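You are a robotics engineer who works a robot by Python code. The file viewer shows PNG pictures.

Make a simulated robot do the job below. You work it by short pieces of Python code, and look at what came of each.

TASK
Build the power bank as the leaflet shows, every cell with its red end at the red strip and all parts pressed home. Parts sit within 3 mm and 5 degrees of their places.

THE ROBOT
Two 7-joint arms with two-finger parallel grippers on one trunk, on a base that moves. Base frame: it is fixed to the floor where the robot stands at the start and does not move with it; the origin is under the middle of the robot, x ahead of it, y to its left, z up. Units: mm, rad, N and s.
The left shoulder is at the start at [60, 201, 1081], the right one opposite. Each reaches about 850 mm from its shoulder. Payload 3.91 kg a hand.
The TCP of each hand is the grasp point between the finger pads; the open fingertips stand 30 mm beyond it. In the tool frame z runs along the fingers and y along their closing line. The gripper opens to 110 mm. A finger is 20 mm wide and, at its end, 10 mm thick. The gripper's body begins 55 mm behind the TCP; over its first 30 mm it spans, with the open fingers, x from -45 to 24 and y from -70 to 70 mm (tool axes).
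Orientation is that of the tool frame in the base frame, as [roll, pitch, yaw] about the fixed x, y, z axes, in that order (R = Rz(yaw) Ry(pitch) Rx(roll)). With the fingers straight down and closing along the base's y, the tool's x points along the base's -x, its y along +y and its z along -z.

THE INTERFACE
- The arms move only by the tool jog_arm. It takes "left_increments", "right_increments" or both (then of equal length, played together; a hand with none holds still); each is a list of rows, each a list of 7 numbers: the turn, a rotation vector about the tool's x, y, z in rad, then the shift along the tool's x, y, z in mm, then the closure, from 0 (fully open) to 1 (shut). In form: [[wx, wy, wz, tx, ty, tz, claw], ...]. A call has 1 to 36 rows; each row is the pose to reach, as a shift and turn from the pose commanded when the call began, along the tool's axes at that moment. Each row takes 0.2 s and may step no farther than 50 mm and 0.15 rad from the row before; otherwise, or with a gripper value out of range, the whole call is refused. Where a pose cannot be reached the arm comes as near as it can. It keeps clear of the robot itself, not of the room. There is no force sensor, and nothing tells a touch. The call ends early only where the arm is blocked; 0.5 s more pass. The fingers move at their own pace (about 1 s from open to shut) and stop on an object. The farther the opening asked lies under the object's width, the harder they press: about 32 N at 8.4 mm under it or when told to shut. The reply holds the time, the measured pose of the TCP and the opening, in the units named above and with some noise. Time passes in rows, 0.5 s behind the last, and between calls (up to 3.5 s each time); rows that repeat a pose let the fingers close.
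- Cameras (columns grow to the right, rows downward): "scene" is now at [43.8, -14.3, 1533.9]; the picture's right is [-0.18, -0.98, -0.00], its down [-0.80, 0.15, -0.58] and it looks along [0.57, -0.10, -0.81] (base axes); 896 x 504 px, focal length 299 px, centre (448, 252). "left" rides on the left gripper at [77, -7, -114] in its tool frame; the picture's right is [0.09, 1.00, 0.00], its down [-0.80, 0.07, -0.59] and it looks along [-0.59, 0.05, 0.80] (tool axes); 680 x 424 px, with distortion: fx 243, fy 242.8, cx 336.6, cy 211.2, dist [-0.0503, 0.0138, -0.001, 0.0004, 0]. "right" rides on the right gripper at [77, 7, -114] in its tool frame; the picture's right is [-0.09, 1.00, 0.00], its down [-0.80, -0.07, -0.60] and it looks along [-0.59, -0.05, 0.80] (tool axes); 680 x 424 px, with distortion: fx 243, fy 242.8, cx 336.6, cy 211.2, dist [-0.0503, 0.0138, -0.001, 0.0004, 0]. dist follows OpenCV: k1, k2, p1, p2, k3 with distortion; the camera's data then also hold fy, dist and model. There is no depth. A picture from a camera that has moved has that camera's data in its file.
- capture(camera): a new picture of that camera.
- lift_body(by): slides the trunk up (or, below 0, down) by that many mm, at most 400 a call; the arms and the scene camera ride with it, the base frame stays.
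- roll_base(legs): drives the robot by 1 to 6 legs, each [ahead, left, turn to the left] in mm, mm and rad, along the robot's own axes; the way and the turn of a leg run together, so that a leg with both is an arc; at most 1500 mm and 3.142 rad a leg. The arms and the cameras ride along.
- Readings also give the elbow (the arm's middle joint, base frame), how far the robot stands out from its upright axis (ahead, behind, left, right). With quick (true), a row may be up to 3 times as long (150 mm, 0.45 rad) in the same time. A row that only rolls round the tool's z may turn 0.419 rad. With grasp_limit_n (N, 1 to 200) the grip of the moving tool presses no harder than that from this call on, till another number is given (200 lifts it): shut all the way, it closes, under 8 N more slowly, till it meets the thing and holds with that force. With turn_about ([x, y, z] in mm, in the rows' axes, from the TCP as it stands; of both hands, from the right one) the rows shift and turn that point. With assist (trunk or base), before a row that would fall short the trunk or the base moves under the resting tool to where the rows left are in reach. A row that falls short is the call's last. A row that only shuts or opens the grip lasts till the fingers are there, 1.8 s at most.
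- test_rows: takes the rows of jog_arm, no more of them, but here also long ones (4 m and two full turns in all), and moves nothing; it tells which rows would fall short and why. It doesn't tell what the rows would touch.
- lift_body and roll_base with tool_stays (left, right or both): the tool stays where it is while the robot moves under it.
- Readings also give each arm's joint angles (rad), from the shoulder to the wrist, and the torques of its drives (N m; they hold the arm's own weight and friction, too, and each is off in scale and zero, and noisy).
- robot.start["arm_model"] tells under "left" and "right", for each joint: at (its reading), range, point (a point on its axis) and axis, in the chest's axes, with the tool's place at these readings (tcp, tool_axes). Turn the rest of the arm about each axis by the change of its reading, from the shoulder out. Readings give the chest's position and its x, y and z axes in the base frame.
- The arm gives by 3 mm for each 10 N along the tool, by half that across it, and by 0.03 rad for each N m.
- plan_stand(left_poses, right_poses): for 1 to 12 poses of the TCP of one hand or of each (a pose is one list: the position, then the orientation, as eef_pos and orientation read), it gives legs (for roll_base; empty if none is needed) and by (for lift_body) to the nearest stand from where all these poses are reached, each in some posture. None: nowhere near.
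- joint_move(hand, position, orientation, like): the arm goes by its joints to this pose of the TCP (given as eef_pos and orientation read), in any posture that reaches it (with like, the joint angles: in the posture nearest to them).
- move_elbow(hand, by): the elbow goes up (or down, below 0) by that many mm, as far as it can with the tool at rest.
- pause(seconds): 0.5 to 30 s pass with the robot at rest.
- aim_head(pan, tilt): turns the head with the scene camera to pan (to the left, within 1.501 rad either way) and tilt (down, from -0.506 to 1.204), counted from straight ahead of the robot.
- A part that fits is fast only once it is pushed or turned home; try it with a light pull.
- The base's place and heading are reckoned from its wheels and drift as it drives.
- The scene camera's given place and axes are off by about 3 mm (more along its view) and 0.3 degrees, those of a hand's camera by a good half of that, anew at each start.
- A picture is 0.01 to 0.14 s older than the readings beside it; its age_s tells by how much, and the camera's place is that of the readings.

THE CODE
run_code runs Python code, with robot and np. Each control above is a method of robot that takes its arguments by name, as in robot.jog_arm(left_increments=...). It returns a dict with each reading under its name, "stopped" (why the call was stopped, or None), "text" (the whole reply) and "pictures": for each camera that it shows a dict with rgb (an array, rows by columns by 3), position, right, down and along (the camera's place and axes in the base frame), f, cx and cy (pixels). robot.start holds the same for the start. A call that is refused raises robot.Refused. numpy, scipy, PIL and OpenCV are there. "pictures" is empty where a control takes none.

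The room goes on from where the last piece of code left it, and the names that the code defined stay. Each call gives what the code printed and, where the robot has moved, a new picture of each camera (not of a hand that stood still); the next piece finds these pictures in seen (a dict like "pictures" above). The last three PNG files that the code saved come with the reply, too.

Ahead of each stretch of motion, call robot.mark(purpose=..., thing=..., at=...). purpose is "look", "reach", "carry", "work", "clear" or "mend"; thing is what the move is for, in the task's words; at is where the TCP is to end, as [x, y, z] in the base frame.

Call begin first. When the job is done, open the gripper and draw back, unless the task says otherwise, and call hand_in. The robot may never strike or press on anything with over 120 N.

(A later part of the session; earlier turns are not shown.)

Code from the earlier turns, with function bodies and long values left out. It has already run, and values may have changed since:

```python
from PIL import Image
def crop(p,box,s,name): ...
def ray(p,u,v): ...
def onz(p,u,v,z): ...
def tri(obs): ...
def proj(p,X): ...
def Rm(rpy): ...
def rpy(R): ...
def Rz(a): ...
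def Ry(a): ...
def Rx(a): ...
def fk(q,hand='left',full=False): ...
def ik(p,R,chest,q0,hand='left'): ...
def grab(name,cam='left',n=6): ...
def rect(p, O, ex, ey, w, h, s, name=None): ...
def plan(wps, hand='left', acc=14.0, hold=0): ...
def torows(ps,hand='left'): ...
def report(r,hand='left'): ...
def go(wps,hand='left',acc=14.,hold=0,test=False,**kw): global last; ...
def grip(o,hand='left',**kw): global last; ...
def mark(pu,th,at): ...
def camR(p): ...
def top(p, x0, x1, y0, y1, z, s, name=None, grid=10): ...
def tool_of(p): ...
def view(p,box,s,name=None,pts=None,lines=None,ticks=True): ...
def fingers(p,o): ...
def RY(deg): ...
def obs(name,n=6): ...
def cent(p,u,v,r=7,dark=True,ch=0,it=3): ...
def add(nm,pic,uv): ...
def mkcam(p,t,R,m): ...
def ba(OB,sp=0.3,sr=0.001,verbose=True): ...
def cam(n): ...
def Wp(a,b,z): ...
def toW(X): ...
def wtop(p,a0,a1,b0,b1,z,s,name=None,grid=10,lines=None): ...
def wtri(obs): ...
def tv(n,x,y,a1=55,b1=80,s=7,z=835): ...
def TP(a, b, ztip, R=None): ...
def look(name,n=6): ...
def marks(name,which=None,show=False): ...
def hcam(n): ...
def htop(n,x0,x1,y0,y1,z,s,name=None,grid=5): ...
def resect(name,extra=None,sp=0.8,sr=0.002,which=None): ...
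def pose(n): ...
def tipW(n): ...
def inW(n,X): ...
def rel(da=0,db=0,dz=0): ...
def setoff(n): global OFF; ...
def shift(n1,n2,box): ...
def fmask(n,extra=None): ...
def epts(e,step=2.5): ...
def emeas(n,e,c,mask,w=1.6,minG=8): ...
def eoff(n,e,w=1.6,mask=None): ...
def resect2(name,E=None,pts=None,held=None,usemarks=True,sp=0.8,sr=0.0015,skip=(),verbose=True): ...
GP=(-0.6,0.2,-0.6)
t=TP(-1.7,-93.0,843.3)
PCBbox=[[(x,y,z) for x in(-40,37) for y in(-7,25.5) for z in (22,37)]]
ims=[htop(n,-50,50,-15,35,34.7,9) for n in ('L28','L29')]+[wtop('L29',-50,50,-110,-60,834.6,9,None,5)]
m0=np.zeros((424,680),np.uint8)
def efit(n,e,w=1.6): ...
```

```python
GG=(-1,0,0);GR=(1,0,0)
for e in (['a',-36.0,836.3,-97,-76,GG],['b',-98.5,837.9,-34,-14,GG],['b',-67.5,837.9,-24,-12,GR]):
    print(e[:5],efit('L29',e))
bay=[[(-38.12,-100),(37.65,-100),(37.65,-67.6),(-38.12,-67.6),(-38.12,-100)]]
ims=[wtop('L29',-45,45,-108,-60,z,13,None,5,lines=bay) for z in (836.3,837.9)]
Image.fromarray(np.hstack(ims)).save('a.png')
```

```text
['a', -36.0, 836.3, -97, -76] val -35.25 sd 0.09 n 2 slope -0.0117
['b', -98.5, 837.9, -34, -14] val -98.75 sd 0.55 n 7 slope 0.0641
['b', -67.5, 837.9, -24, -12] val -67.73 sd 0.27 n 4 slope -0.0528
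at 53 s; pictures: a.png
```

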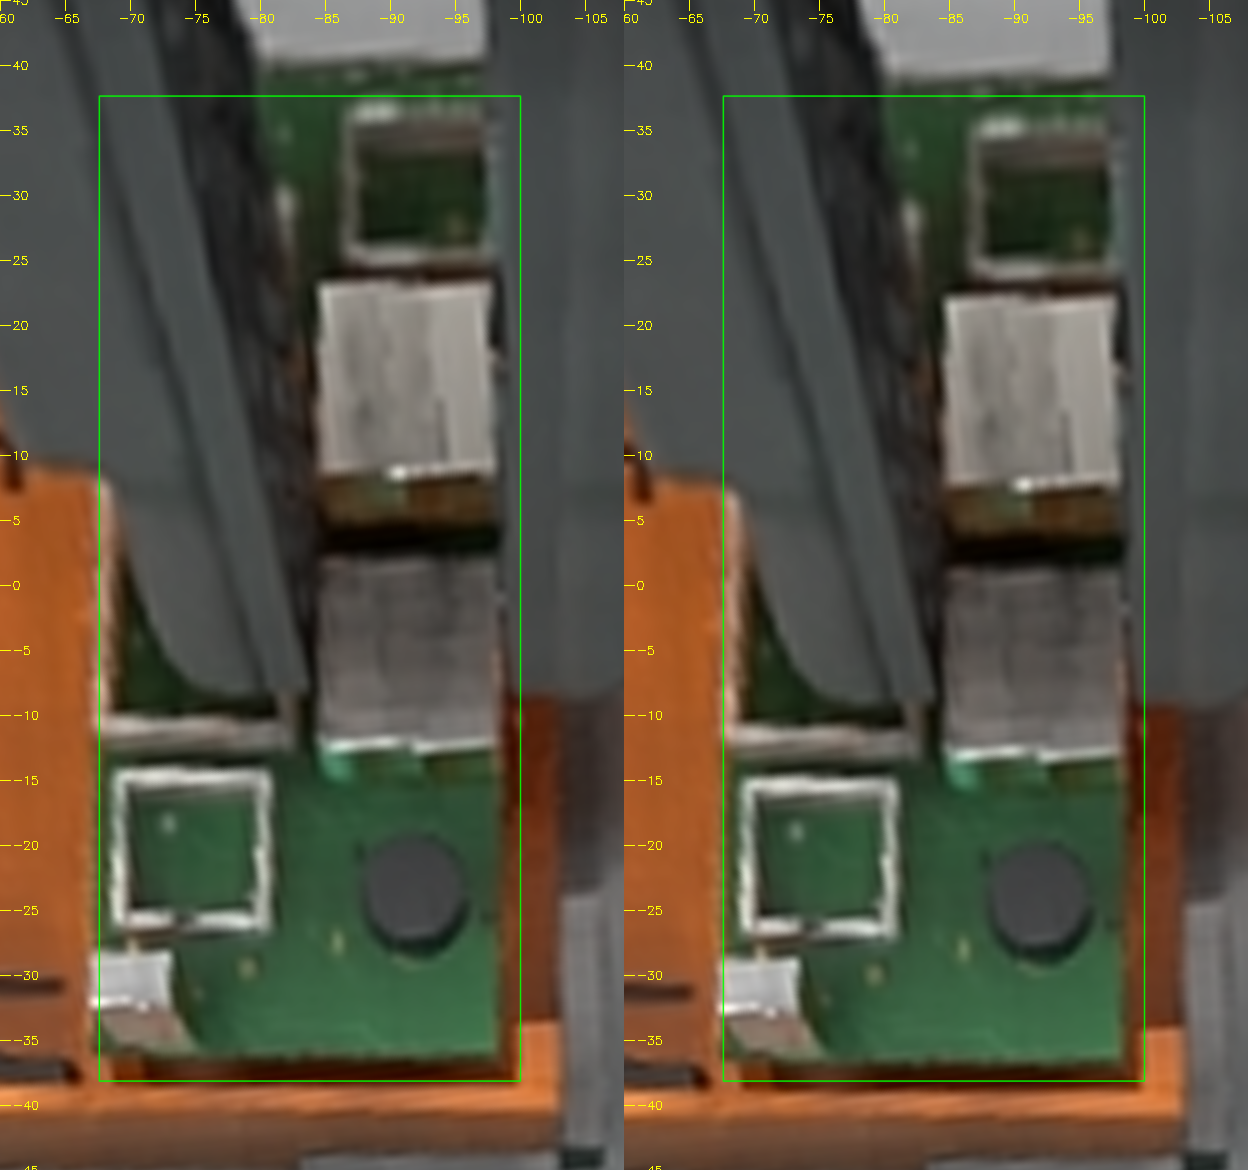

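```python
def pcbchk(n):
    resect2(n,held=PCBbox);z=tipW(n)[2]-4.8
    print('   pcb corners',inW(n,[(35.3,-6.4,34.8),(-39.3,-6.4,34.8),(35.3,24.7,34.8)]))
    ims=[wtop(n,-45,45,-108,-60,z,12,None,5,lines=bay),htop(n,-45,45,-15,35,34.7,12)]
    Image.fromarray(np.hstack(ims)).save('a.png')
print('   pcb corners',inW('L29',[(35.3,-6.4,34.8),(-39.3,-6.4,34.8),(35.3,24.7,34.8)]))
go([dict(p=rel(-0.85,-0.85,-1.0),v=1.5)],hold=2)
look('L30');pcbchk('L30')
```

```text
pcb corners [[-36.66 -98.42 838.07]
 [ 37.94 -98.53 837.77]
 [-36.62 -67.32 838.06]]
t 53.7 stop None tcp [ 485.4 -263.9  870.3] err [-1.23  1.18  1.2 ] rot err(mrad) [0.71 1.96 0.75] open 12.8
  q [-1.117, 0.937, -0.351, 2.028, 0.122, 0.485, 0.693] tau [-2.17, -10.21, -0.66, -2.28, -0.01, 0.0, -0.09]
L30 cam-derived tcp [ 485.43 -264.55  872.03] vs cmd [-1.2   0.53  2.93] [-0.3   2.2  -0.47]
   tip (a,b,z) [ -3.52 -93.89 842.03]
   resect2 {'farO': 40, 'farI': 39, 'nearO': 51, 'nearI': 50, 'leftO': 29, 'leftI': 28, 'postNO': 3} pts 9 [ 0.78  0.51 -0.1 ] [ 0.13 -0.23 -0.05] med px 0.12 tip [ -2.76 -93.33 841.92]
   pcb corners [[-38.07 -99.71 837.2 ]
 [ 36.53 -99.75 837.05]
 [-38.05 -68.61 837.19]]
at 54 s; pictures: scene, a.png
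```

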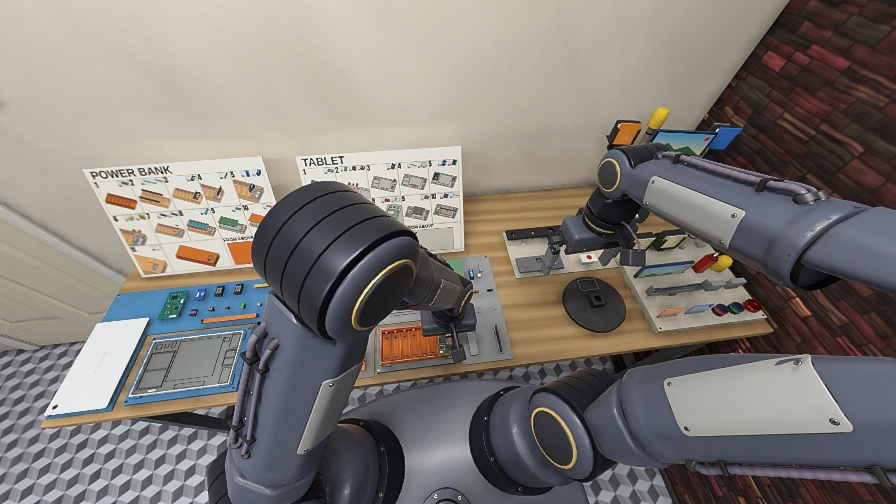

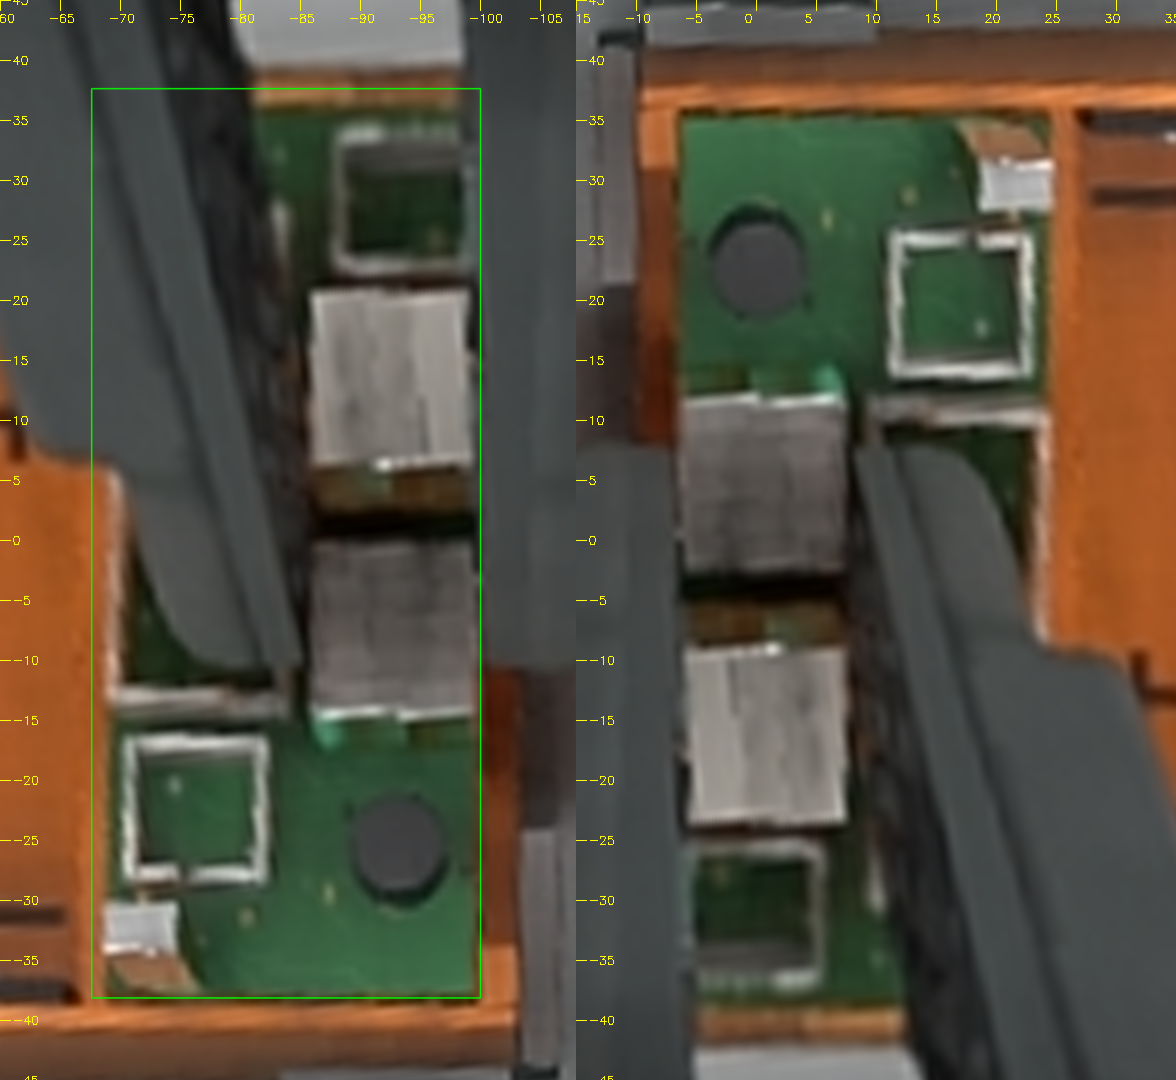

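```python
go([dict(p=rel(0.35,0.3,-0.3),v=1.5,b=0.2),dict(p=rel(0.35,0.3,-4.2),v=2)],hold=1)
look('L31');pcbchk('L31')
```

```text
t 54.6 stop None tcp [ 485.9 -263.   868.2] err [-1.1  1.8  3.3] rot err(mrad) [ 3.47 -2.21 -0.25] open 12.9
  q [-1.115, 0.946, -0.351, 2.025, 0.12, 0.478, 0.693] tau [-2.05, -8.87, -0.19, -2.64, 0.19, -0.42, -0.03]
L31 cam-derived tcp [ 486.7  -265.02  868.48] vs cmd [-0.3  -0.22  3.58] [ 1.98 -1.02 -2.1 ]
   tip (a,b,z) [ -2.13 -94.2  838.48]
   resect2 {'farO': 40, 'farI': 40, 'nearO': 52, 'nearI': 50, 'leftO': 29, 'leftI': 28, 'postNO': 3} pts 9 [0.62 0.78 0.82] [ 0.09 -0.84  0.1 ] med px 0.11 tip [ -1.53 -93.39 839.3 ]
   pcb corners [[-36.83 -99.71 834.43]
 [ 37.77 -99.86 834.56]
 [-36.77 -68.61 834.5 ]]
at 55 s; pictures: scene, a.png
```

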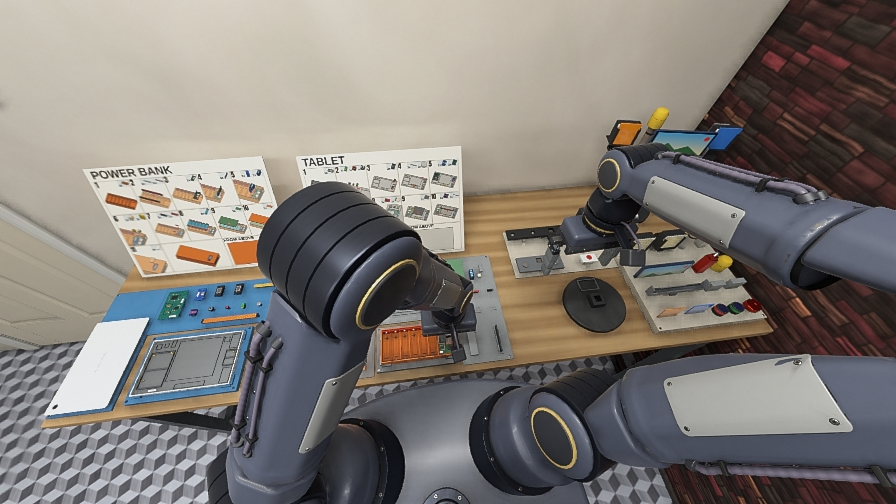

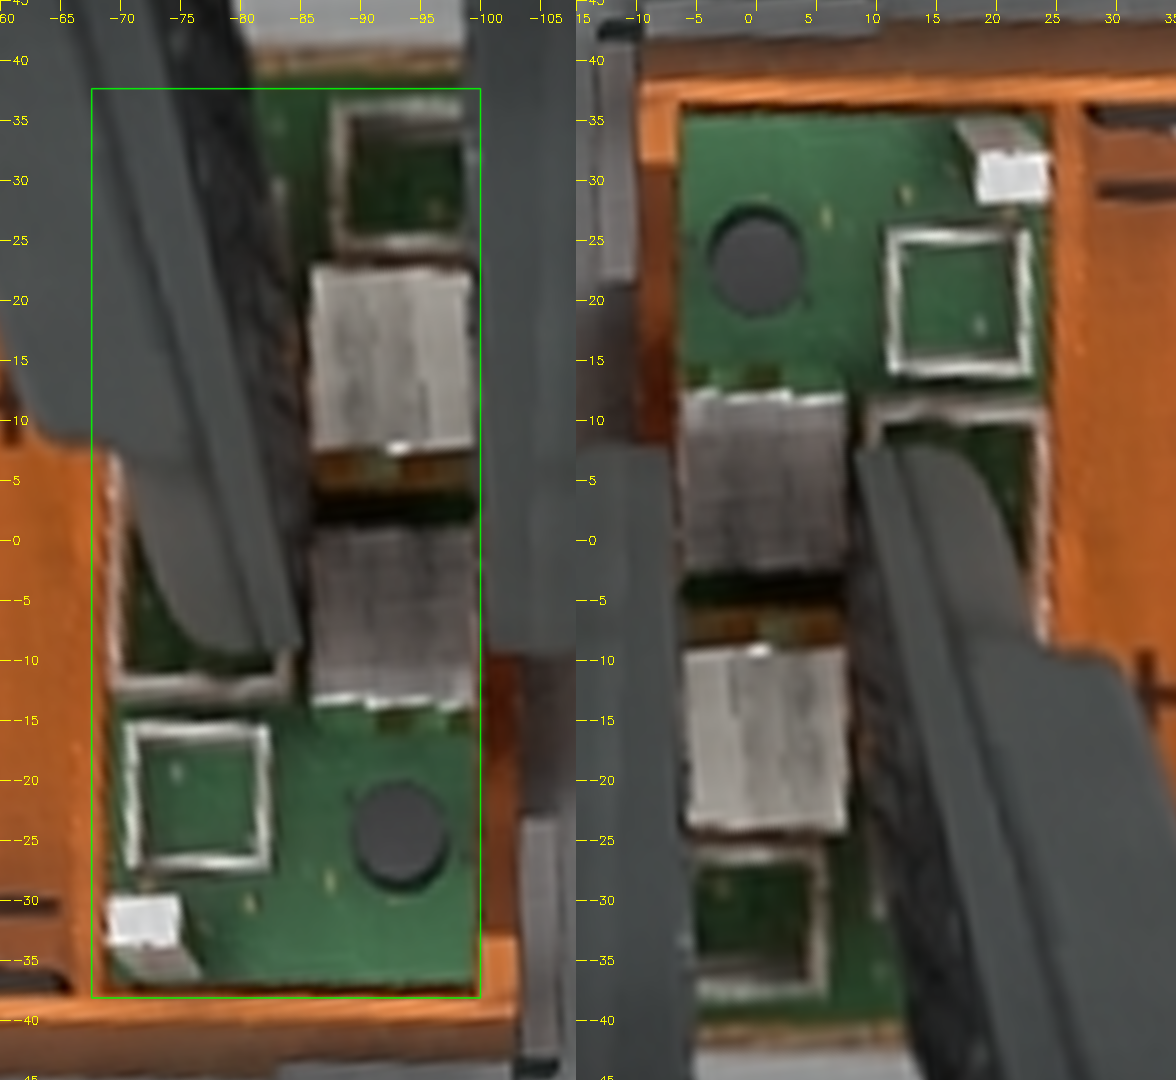

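```python
go([dict(p=rel(-0.7,0.2,0.6),v=1.5)],hold=1)
look('L32');pcbchk('L32')
```

```text
t 55.1 stop None tcp [ 485.8 -263.1  868. ] err [-0.51  1.46  2.5 ] rot err(mrad) [ 1.47 -2.09 -0.25] open 12.8
  q [-1.117, 0.946, -0.351, 2.025, 0.12, 0.475, 0.693] tau [-2.8, -9.34, 0.25, -1.62, 0.37, -0.11, 0.06]
L32 cam-derived tcp [ 486.66 -265.1   868.19] vs cmd [ 0.35 -0.54  2.69] [ 1.48 -2.39 -2.39]
   tip (a,b,z) [ -2.12 -94.3  838.19]
   resect2 {'farO': 40, 'farI': 40, 'nearO': 52, 'nearI': 50, 'leftO': 29, 'leftI': 28, 'postNO': 3} pts 9 [0.63 0.83 0.85] [ 0.16 -0.7   0.08] med px 0.1 tip [ -1.52 -93.43 839.04]
   pcb corners [[-36.82 -99.74 834.12]
 [ 37.78 -99.91 834.34]
 [-36.75 -68.64 834.18]]
at 55 s; pictures: scene, a.png
```

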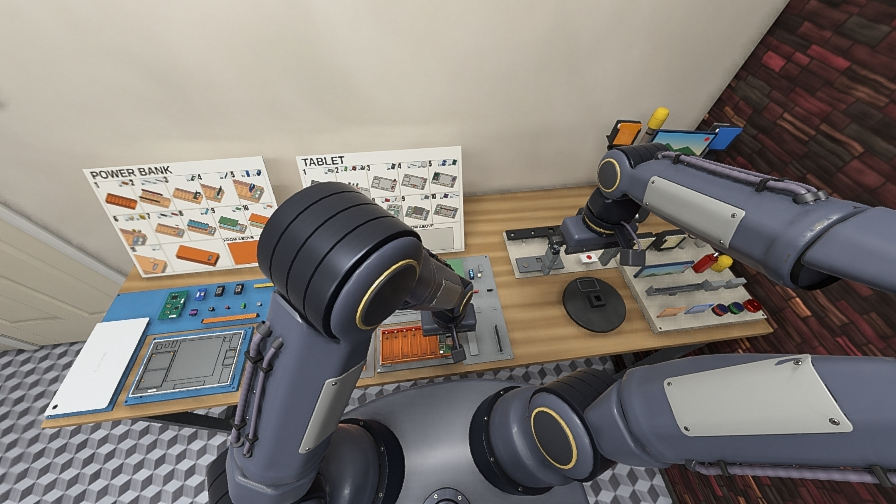

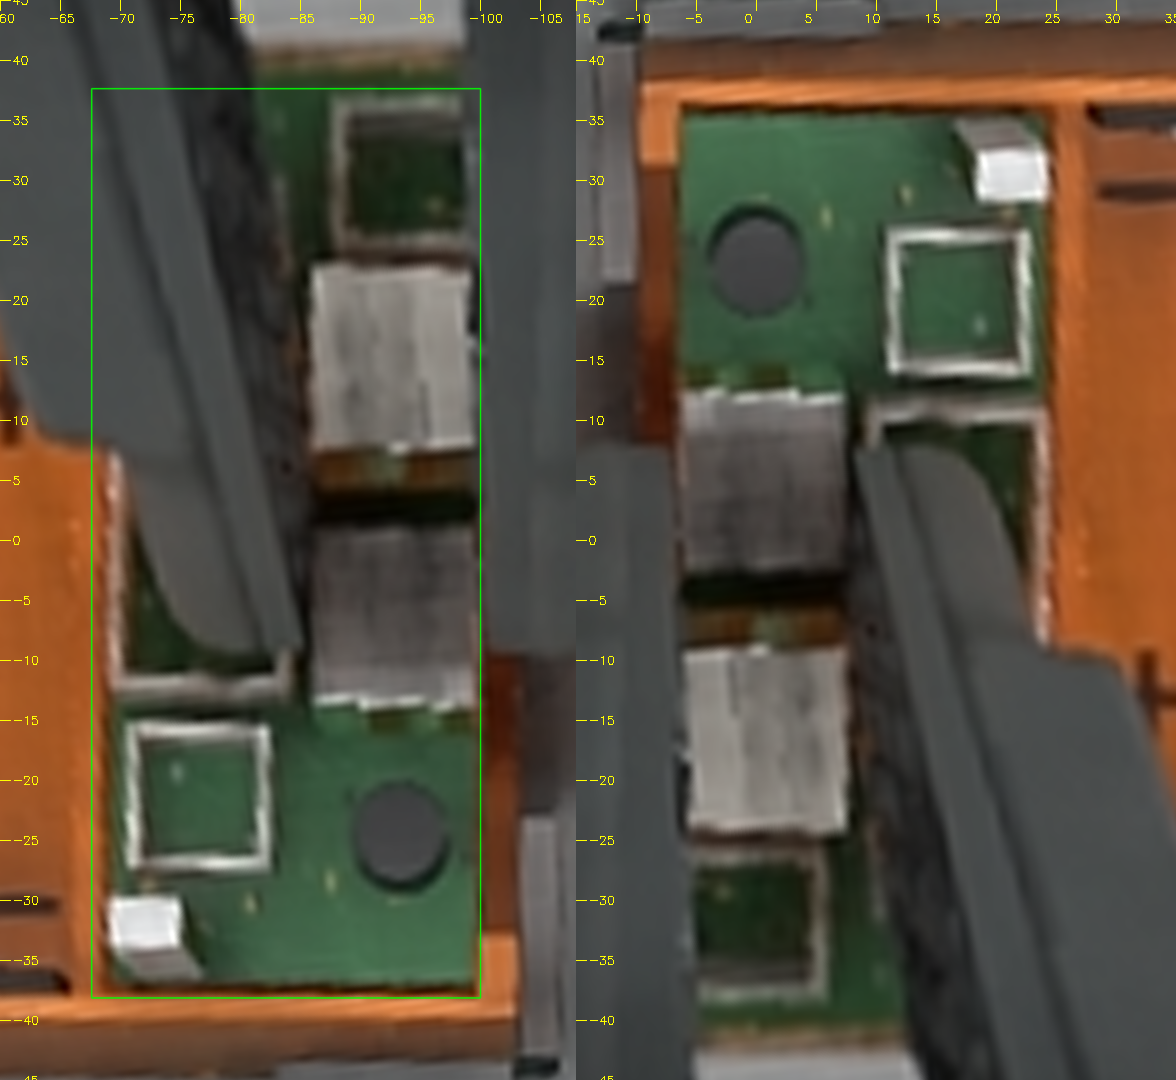

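```python
go([dict(p=rel(0,0.1,1.2),v=1.5,b=0.3),dict(p=rel(-0.4,0.4,1.3),v=1.5)],hold=1)
look('L33');pcbchk('L33')
```

```text
t 55.8 stop None tcp [ 484.8 -263.7  867.8] err [-1.14  0.44  1.  ] rot err(mrad) [ 1.53 -1.09 -0.25] open 12.8
  q [-1.117, 0.942, -0.349, 2.032, 0.124, 0.475, 0.695] tau [-2.15, -9.56, 0.0, -1.97, 0.15, 0.39, -0.09]
L33 cam-derived tcp [ 484.75 -264.15  867.61] vs cmd [-1.19 -0.01  0.81] [1.72 1.16 0.47]
   tip (a,b,z) [ -4.2  -93.46 837.61]
   resect2 {'farO': 39, 'farI': 39, 'nearO': 51, 'nearI': 50, 'leftO': 29, 'leftI': 28, 'postNO': 3} pts 9 [1.21 0.19 1.55] [ 0.19 -0.84  0.18] med px 0.11 tip [ -2.97 -93.19 839.17]
   pcb corners [[-38.27 -99.61 834.37]
 [ 36.33 -99.56 834.34]
 [-38.29 -68.51 834.43]]
at 56 s; pictures: scene, a.png
```

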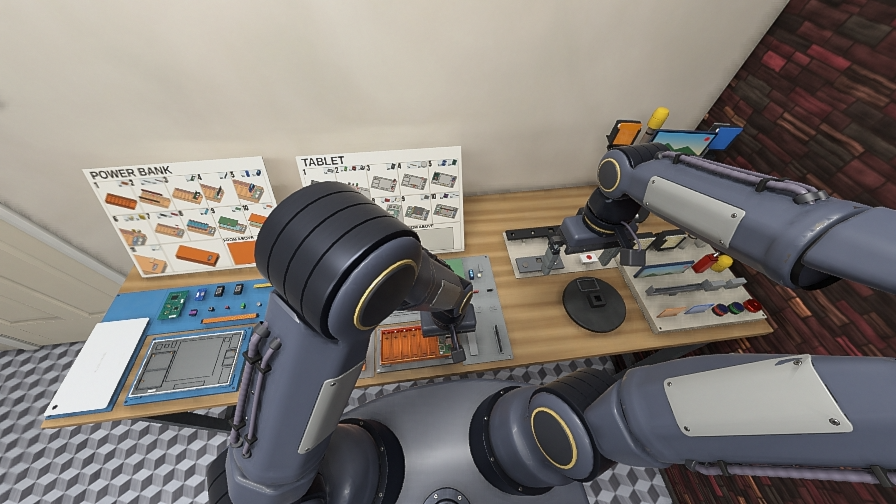

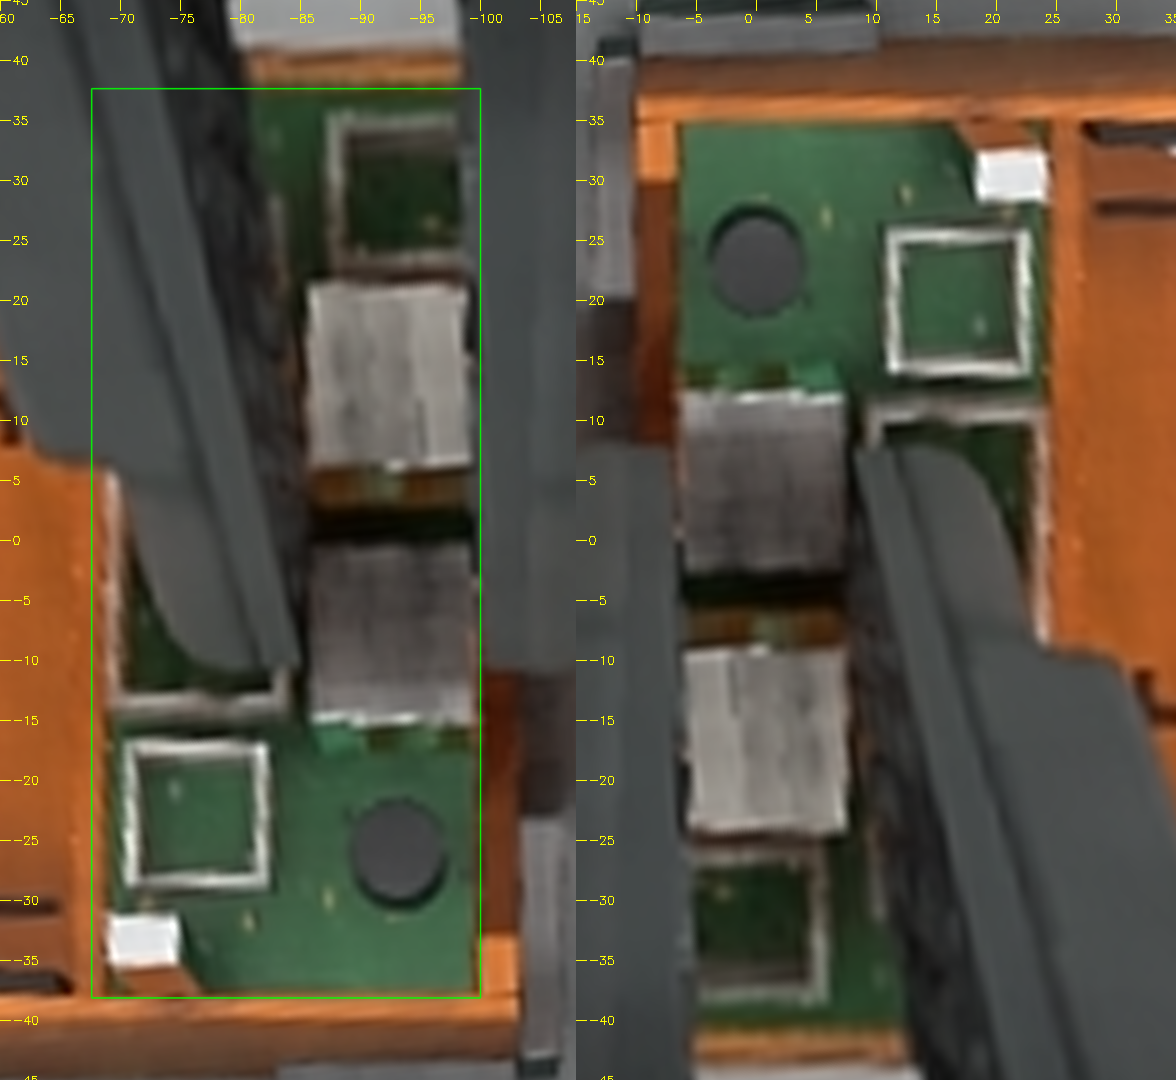

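```python
go([dict(p=rel(0,0,-4),v=2,b=0.5),dict(p=rel(0.2,0,-9),v=3)])
look('L34');pcbchk('L34')
```

```text
t 56.9 stop None tcp [ 484.7 -263.6  859.6] err [-1.44  0.55  1.8 ] rot err(mrad) [ 2.83  3.84 -2.26] open 12.8
  q [-1.103, 0.969, -0.34, 2.028, 0.126, 0.45, 0.688] tau [-1.99, -10.09, -0.1, -1.87, 0.1, 0.03, -0.09]
L34 cam-derived tcp [ 484.72 -263.41  859.55] vs cmd [-1.42  0.74  1.75] [ 1.36  3.23 -2.42]
   tip (a,b,z) [ -4.33 -92.74 829.55]
   resect2 {'farO': 39, 'farI': 39, 'nearO': 51, 'nearI': 50, 'leftO': 29, 'leftI': 28, 'postNO': 3} pts 8 [1.29 0.08 0.66] [-0.06 -0.06  0.79] med px 0.18 tip [ -3.04 -92.59 830.21]
   pcb corners [[-38.37 -98.93 825.52]
 [ 36.23 -99.05 825.28]
 [-38.32 -67.83 825.55]]
at 57 s; pictures: scene, left, a.png
```

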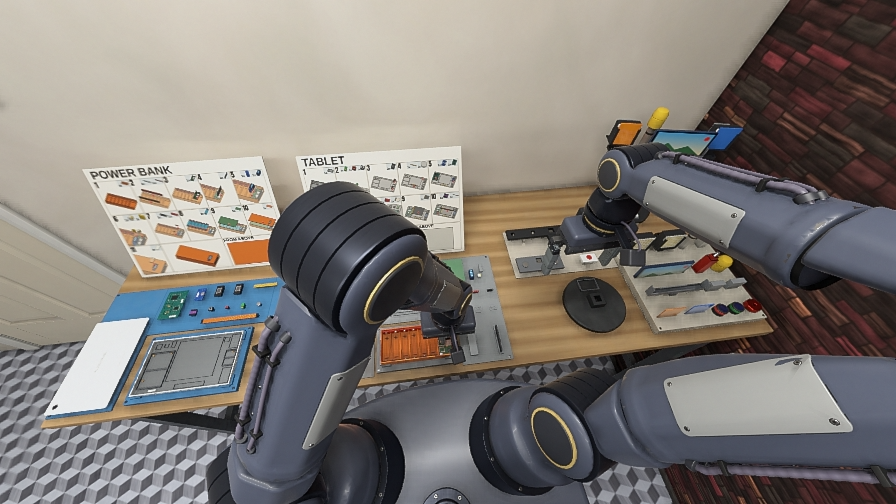

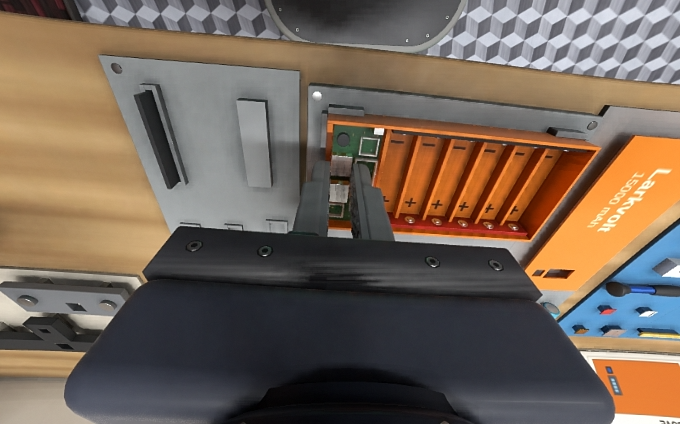

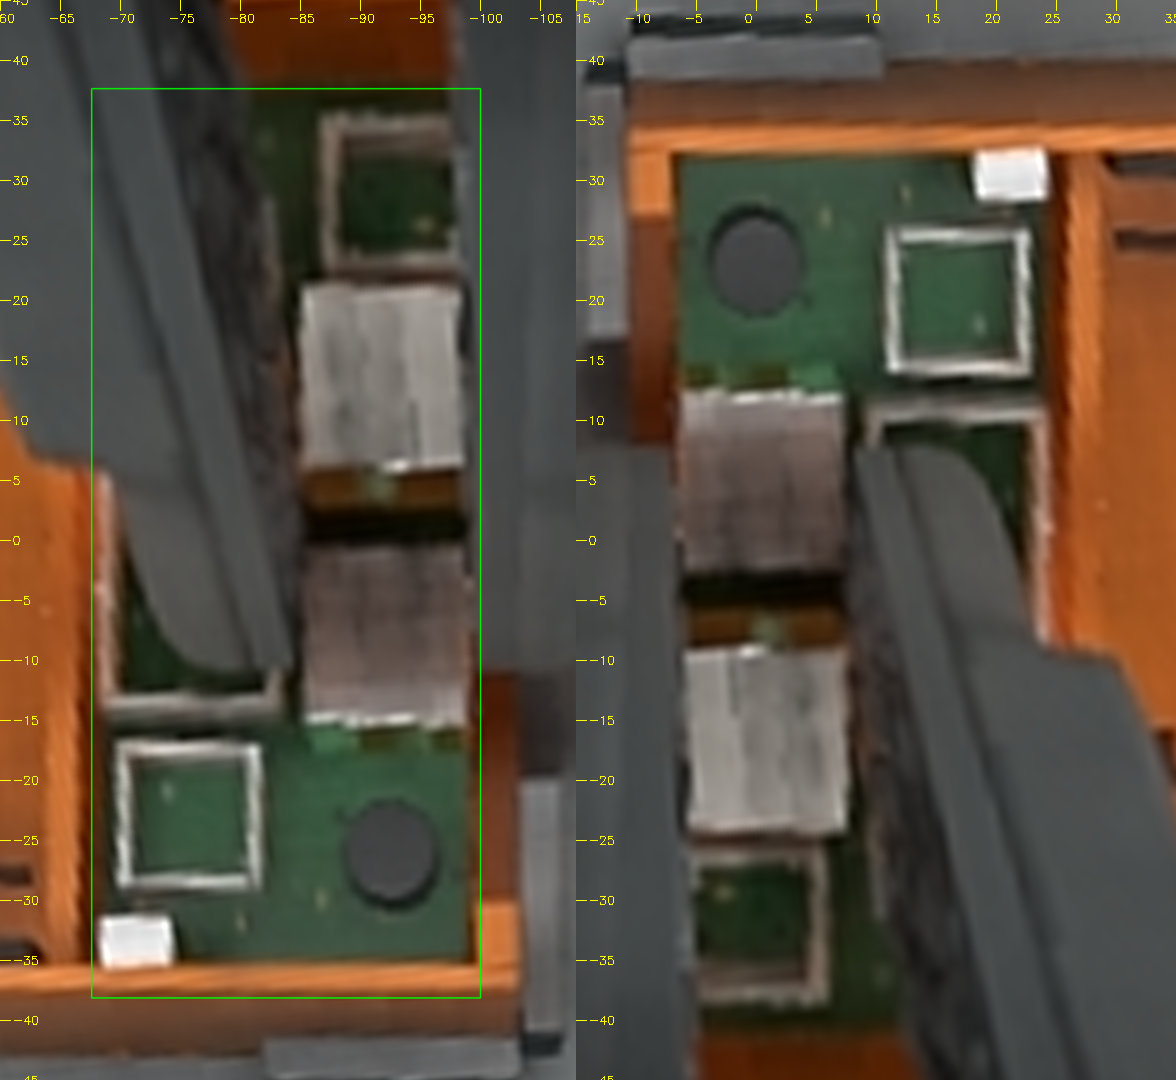

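```python
go([dict(p=rel(0.5,-0.3,-7),v=3)])
look('L35');pcbchk('L35')
```

```text
t 57.8 stop None tcp [ 485.7 -262.6  853.6] err [-0.92  1.88  2.8 ] rot err(mrad) [ 1.95  5.89 -0.26] open 12.8
  q [-1.093, 0.984, -0.333, 2.025, 0.129, 0.44, 0.686] tau [-1.83, -8.97, -0.05, -1.32, 0.1, -0.26, -0.09]
L35 cam-derived tcp [ 485.96 -264.93  853.48] vs cmd [-0.66 -0.45  2.68] [ 1.32  5.49 -1.29]
   tip (a,b,z) [ -3.07 -94.19 823.48]
   resect2 {'farO': 6, 'farI': 14, 'nearO': 52, 'nearI': 51, 'leftO': 29, 'leftI': 28, 'postNO': 3} pts 7 [0.54 1.36 1.52] [-0.27 -0.06  1.02] med px 0.11 tip [ -2.61 -92.81 825.  ]
   pcb corners [[-37.94 -99.2  820.39]
 [ 36.66 -99.22 819.98]
 [-37.93 -68.1  820.41]]
at 58 s; pictures: scene, left, a.png
```

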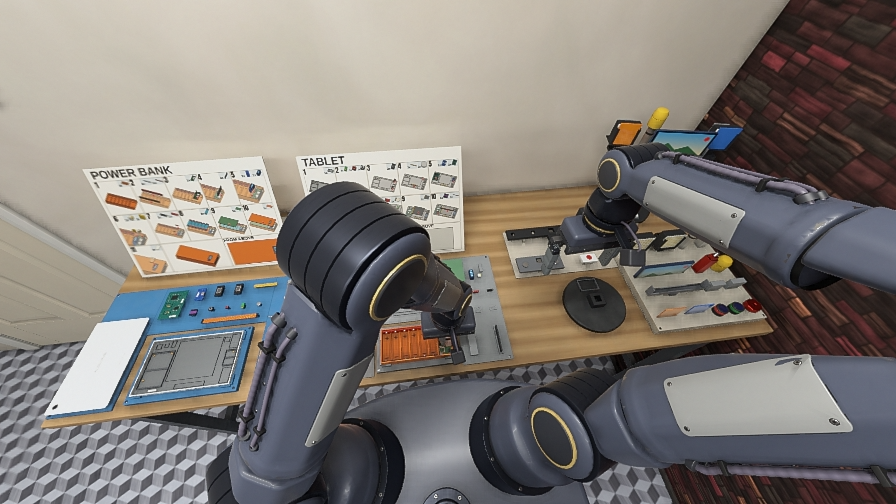

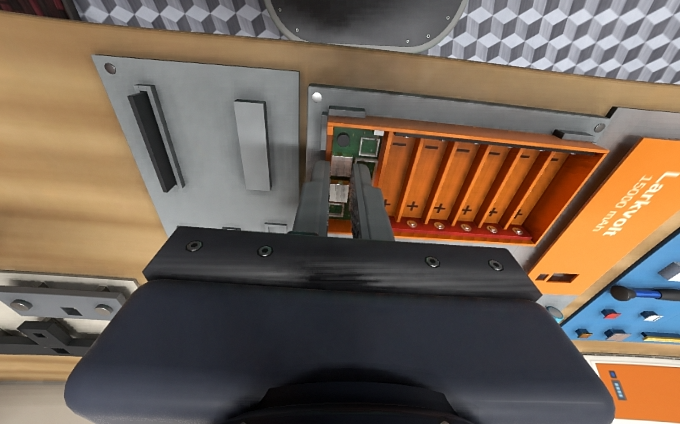

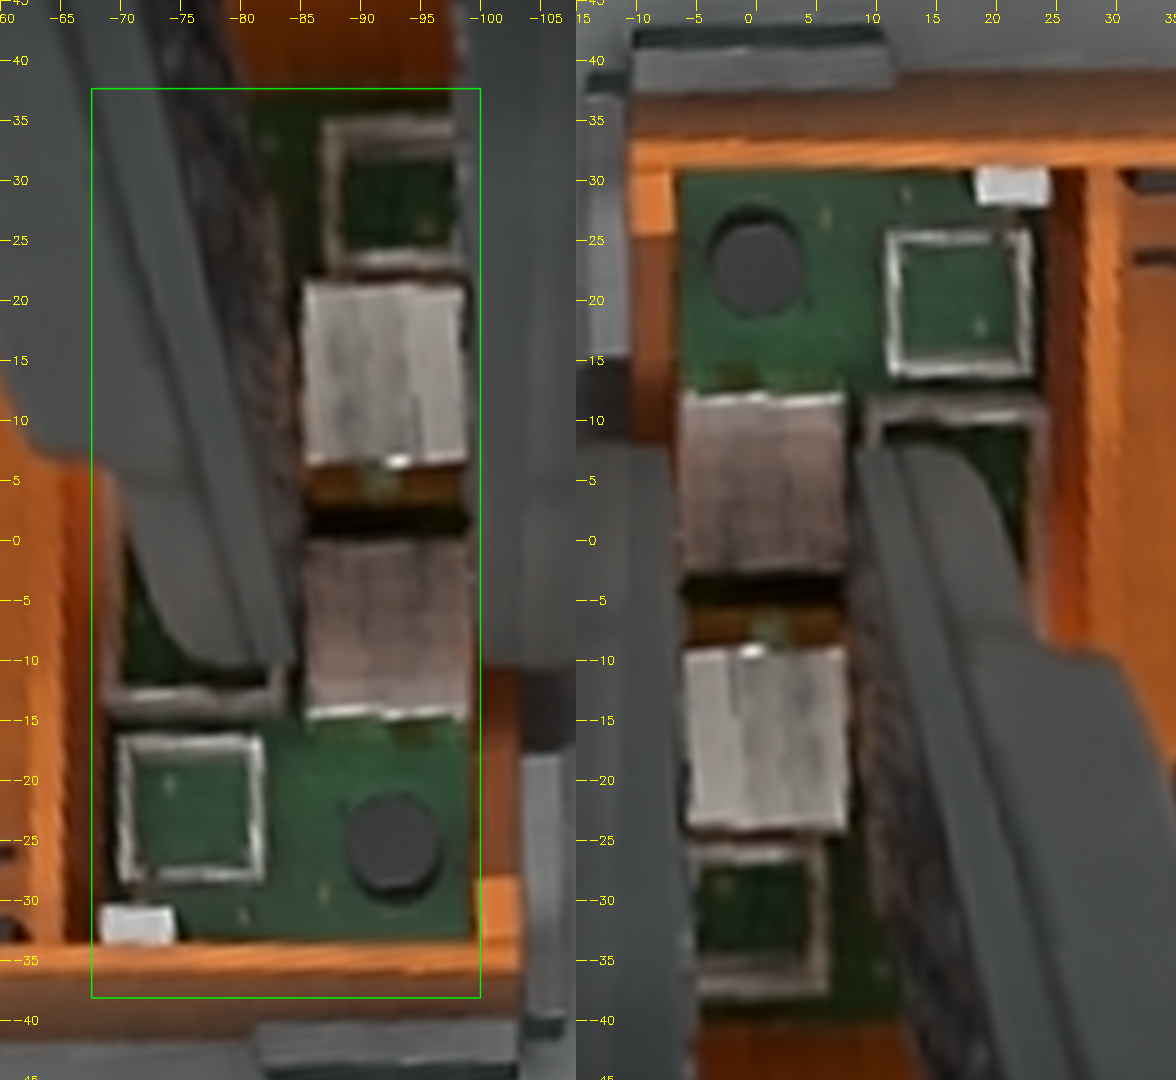

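```python
mark('work','circuit board',Wp(-2,-93,853.5))
go([dict(p=rel(0.3,0,-7),v=3)],hold=1)
look('L36');pcbchk('L36')
```

```text
t 58.7 stop None tcp [ 485.  -261.6  853.2] err [-1.92  2.89  9.4 ] rot err(mrad) [ 2.59 -0.15 -0.25] open 12.9
  q [-1.094, 0.991, -0.337, 2.021, 0.127, 0.435, 0.688] tau [-1.93, -5.05, 0.54, -1.34, 0.32, -0.75, -0.02]
L36 cam-derived tcp [ 485.28 -264.15  852.  ] vs cmd [-1.64  0.34  8.2 ] [ 3.17  0.07 -1.71]
   tip (a,b,z) [ -3.64 -93.39 822.  ]
   resect2 {'farO': 6, 'farI': 12, 'nearO': 52, 'nearI': 51, 'leftO': 29, 'leftI': 28, 'postNO': 3} pts 7 [1.62 0.77 1.79] [-0.5  -0.01  1.22] med px 0.1 tip [ -2.06 -92.54 823.79]
   pcb corners [[-37.36 -98.91 818.98]
 [ 37.24 -98.95 818.97]
 [-37.35 -67.81 819.07]]
at 59 s; pictures: scene, a.png
```

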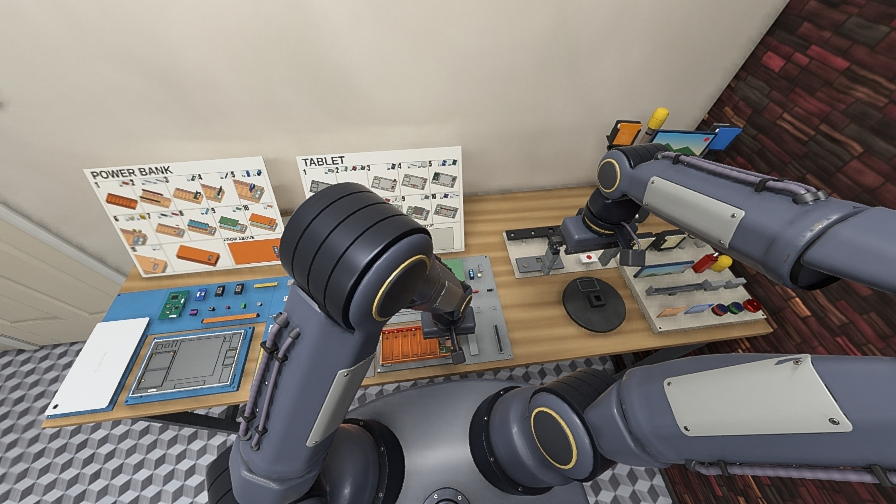

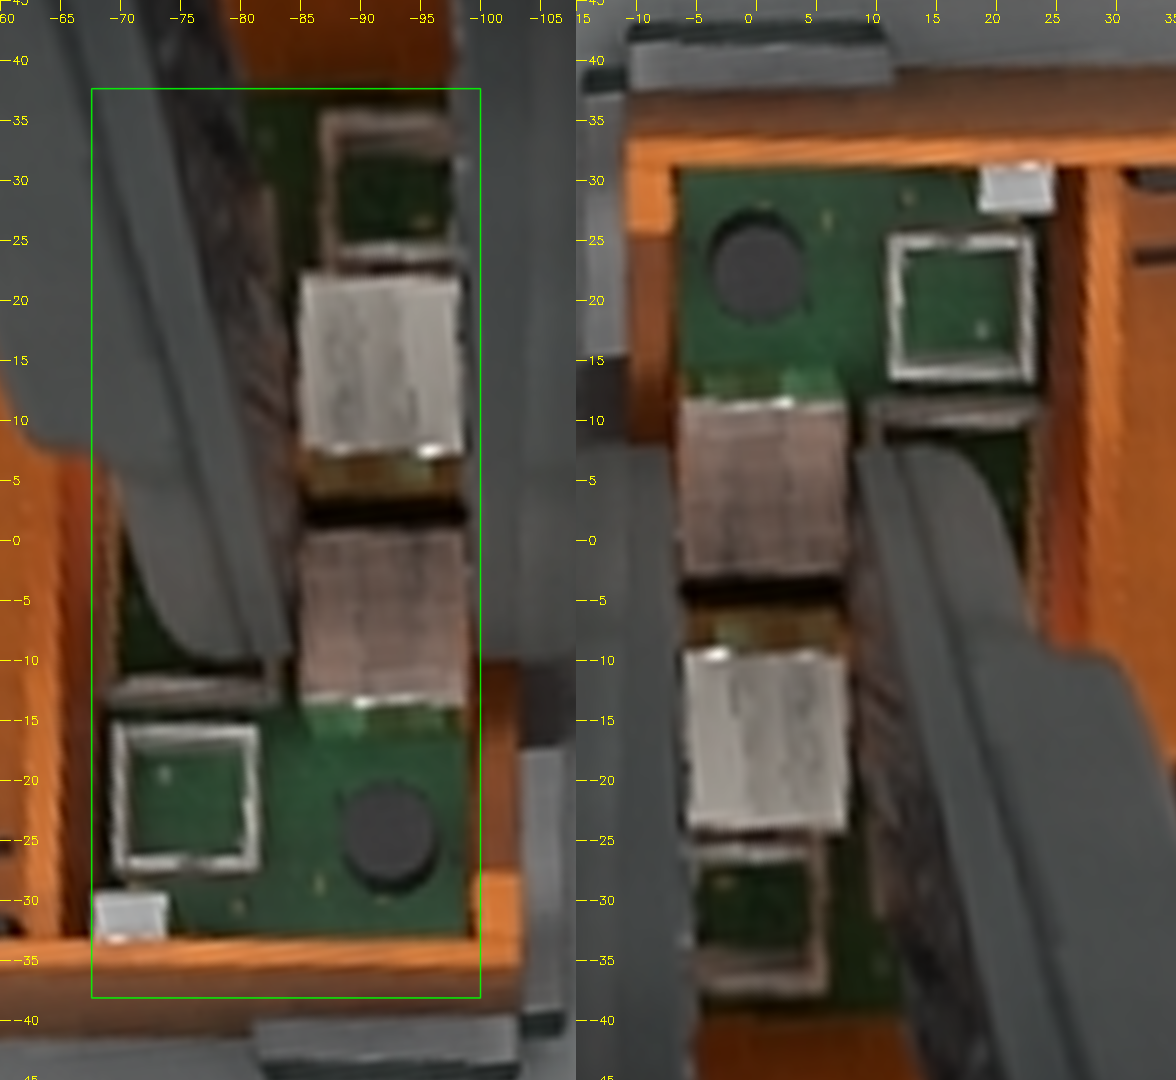

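```python
go([dict(p=rel(0,0,9.0),v=4)],hold=1)
look('L37')
ims=[view(cam(n),(290,70,620,240),4.2) for n in ('L36','L37')]
Image.fromarray(np.vstack(ims)).save('a.png')
for bx in [(330,112,400,140),(305,85,330,110),(230,95,275,190),(560,140,610,175),(334,160,350,200)]: print(bx,shift('L36','L37',bx))
```

```text
t 59.6 stop None tcp [ 485.1 -261.5  853.4] err [-1.82  2.99  0.6 ] rot err(mrad) [ 2.65  0.84 -0.25] open 12.8
  q [-1.094, 0.986, -0.335, 2.025, 0.127, 0.436, 0.688] tau [-2.5, -10.62, 0.2, -3.03, 0.2, -0.21, -0.09]
L37 cam-derived tcp [ 485.37 -264.08  852.16] vs cmd [-1.55  0.41 -0.64] [ 2.14  1.92 -1.9 ]
   tip (a,b,z) [ -3.6  -93.35 822.16]
(330, 112, 400, 140) (array([ 0.02, -0.01], dtype=float32), 0.9984760924761955)
(305, 85, 330, 110) (array([-0.06, -0.08], dtype=float32), 0.9989542431241767)
(230, 95, 275, 190) (array([ 0.09, -0.15], dtype=float32), 0.9956925399771138)
(560, 140, 610, 175) (array([ 0.01, -0.06], dtype=float32), 0.9987717795043521)
(334, 160, 350, 200) (array([-0. ,  0.1], dtype=float32), 0.9942112012184702)
at 60 s; pictures: scene, a.png
```

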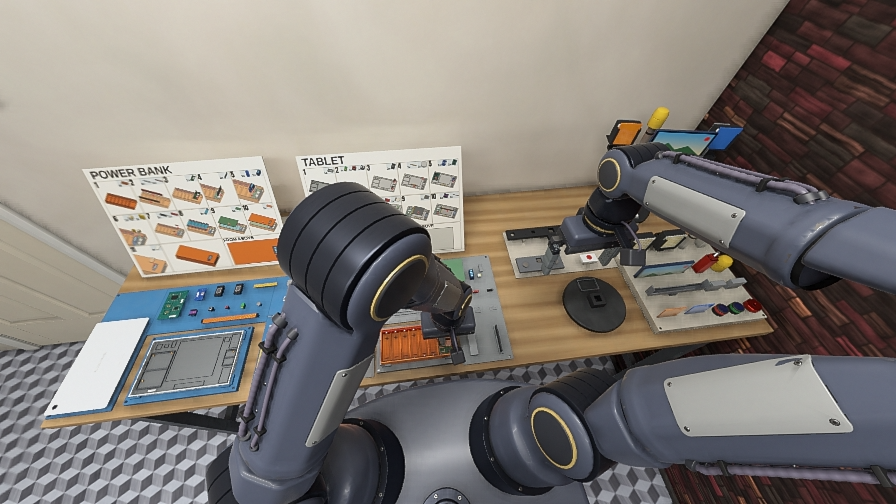

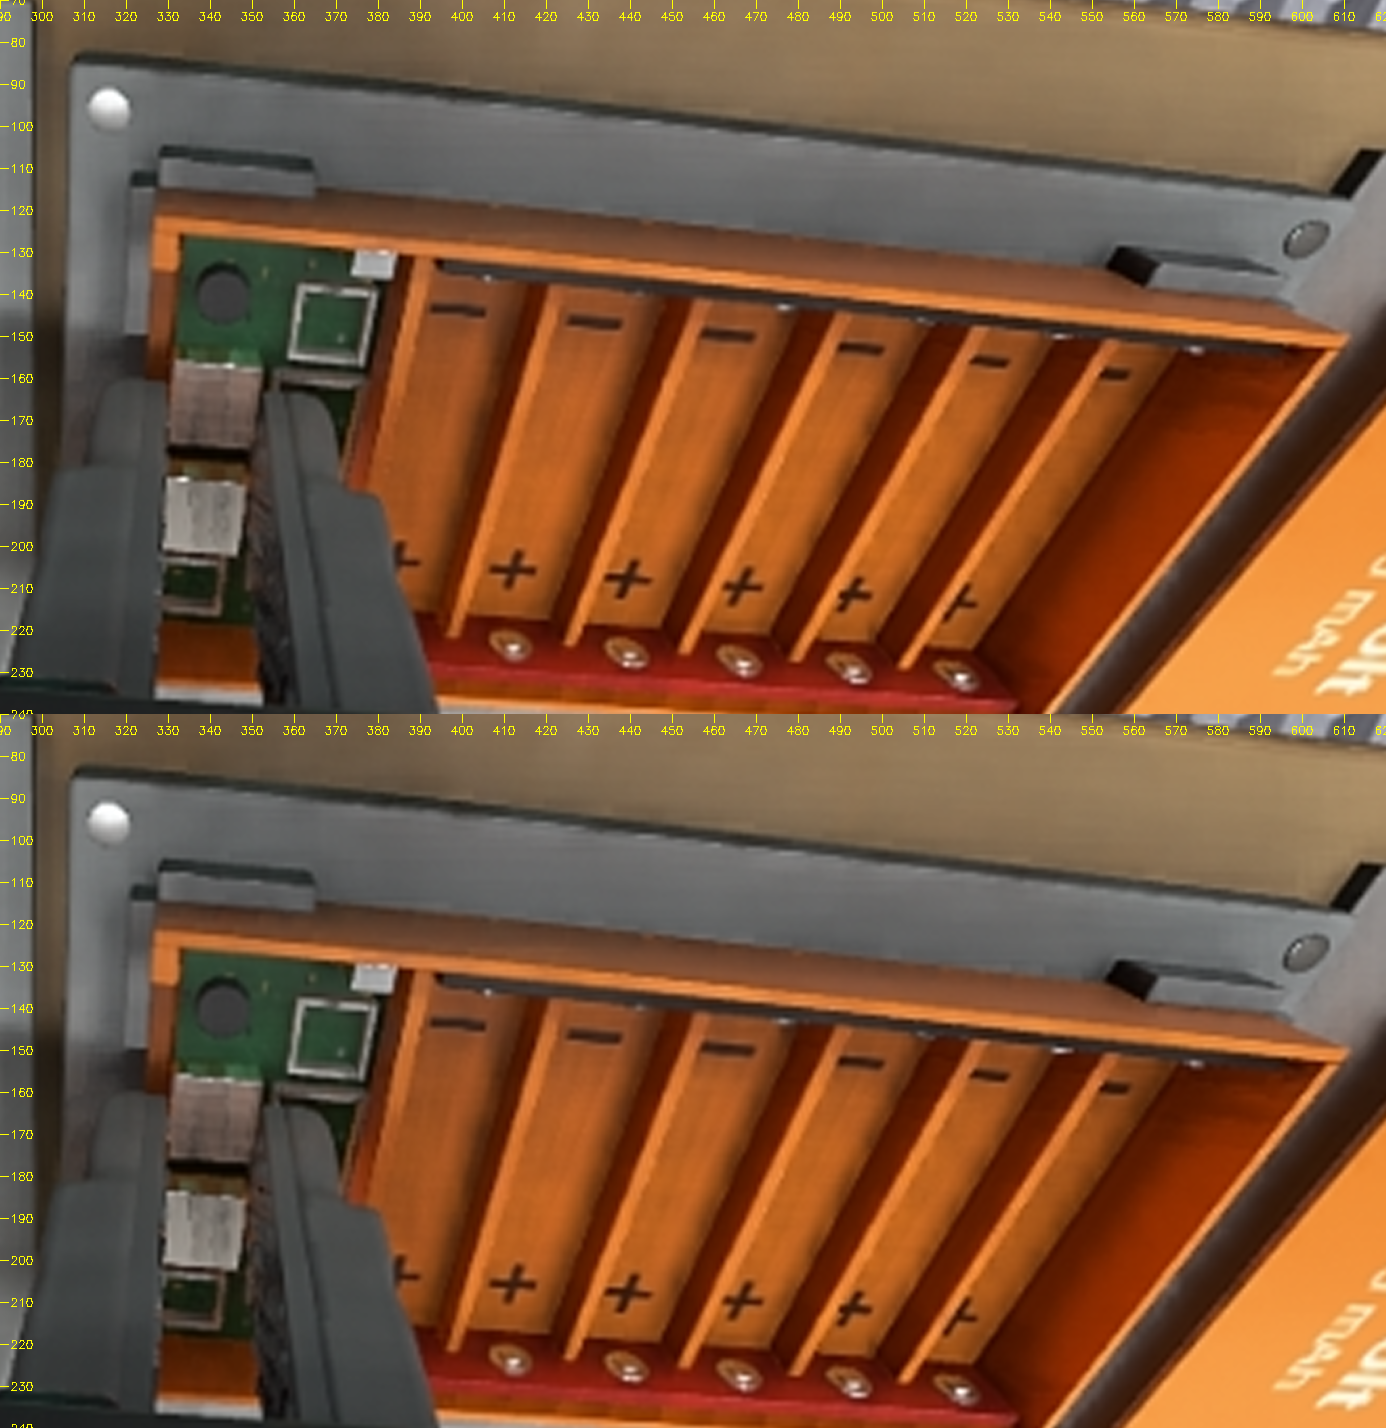

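```python
go([dict(p=rel(0,0,2.2),v=2)],hold=1)
look('L38')
ims=[view(cam(n),(290,70,620,240),4.2) for n in ('L37','L38')]
Image.fromarray(np.vstack(ims)).save('a.png')
for bx in [(330,112,400,140),(305,85,330,110),(230,95,275,190),(560,140,610,175),(334,160,350,200),(400,215,450,235)]: print(bx,shift('L37','L38',bx))
```

```text
t 60.3 stop None tcp [ 484.8 -262.6  855.5] err [-2.12  1.89  0.5 ] rot err(mrad) [ 2.65  0.84 -0.25] open 12.8
  q [-1.098, 0.981, -0.337, 2.025, 0.127, 0.442, 0.688] tau [-2.97, -11.44, 0.32, -2.95, 0.21, -0.25, -0.09]
L38 cam-derived tcp [ 486.82 -263.03  856.06] vs cmd [-0.09  1.46  1.06] [ 2.14  3.14 -1.23]
   tip (a,b,z) [ -2.25 -92.22 826.06]
(330, 112, 400, 140) (array([ 0.03, -0.12], dtype=float32), 0.9906206972260546)
(305, 85, 330, 110) (array([ 0.27, -0.61], dtype=float32), 0.9880128244455433)
(230, 95, 275, 190) (array([ 0.75, -0.71], dtype=float32), 0.9939846617942697)
(560, 140, 610, 175) (array([-0.79, -0.21], dtype=float32), 0.9735907440494763)
(334, 160, 350, 200) (array([ 0.02, -0.04], dtype=float32), 0.9994857447854172)
(400, 215, 450, 235) (array([-0.02, -0.13], dtype=float32), 0.9886250805604173)
at 60 s; pictures: scene, a.png
```

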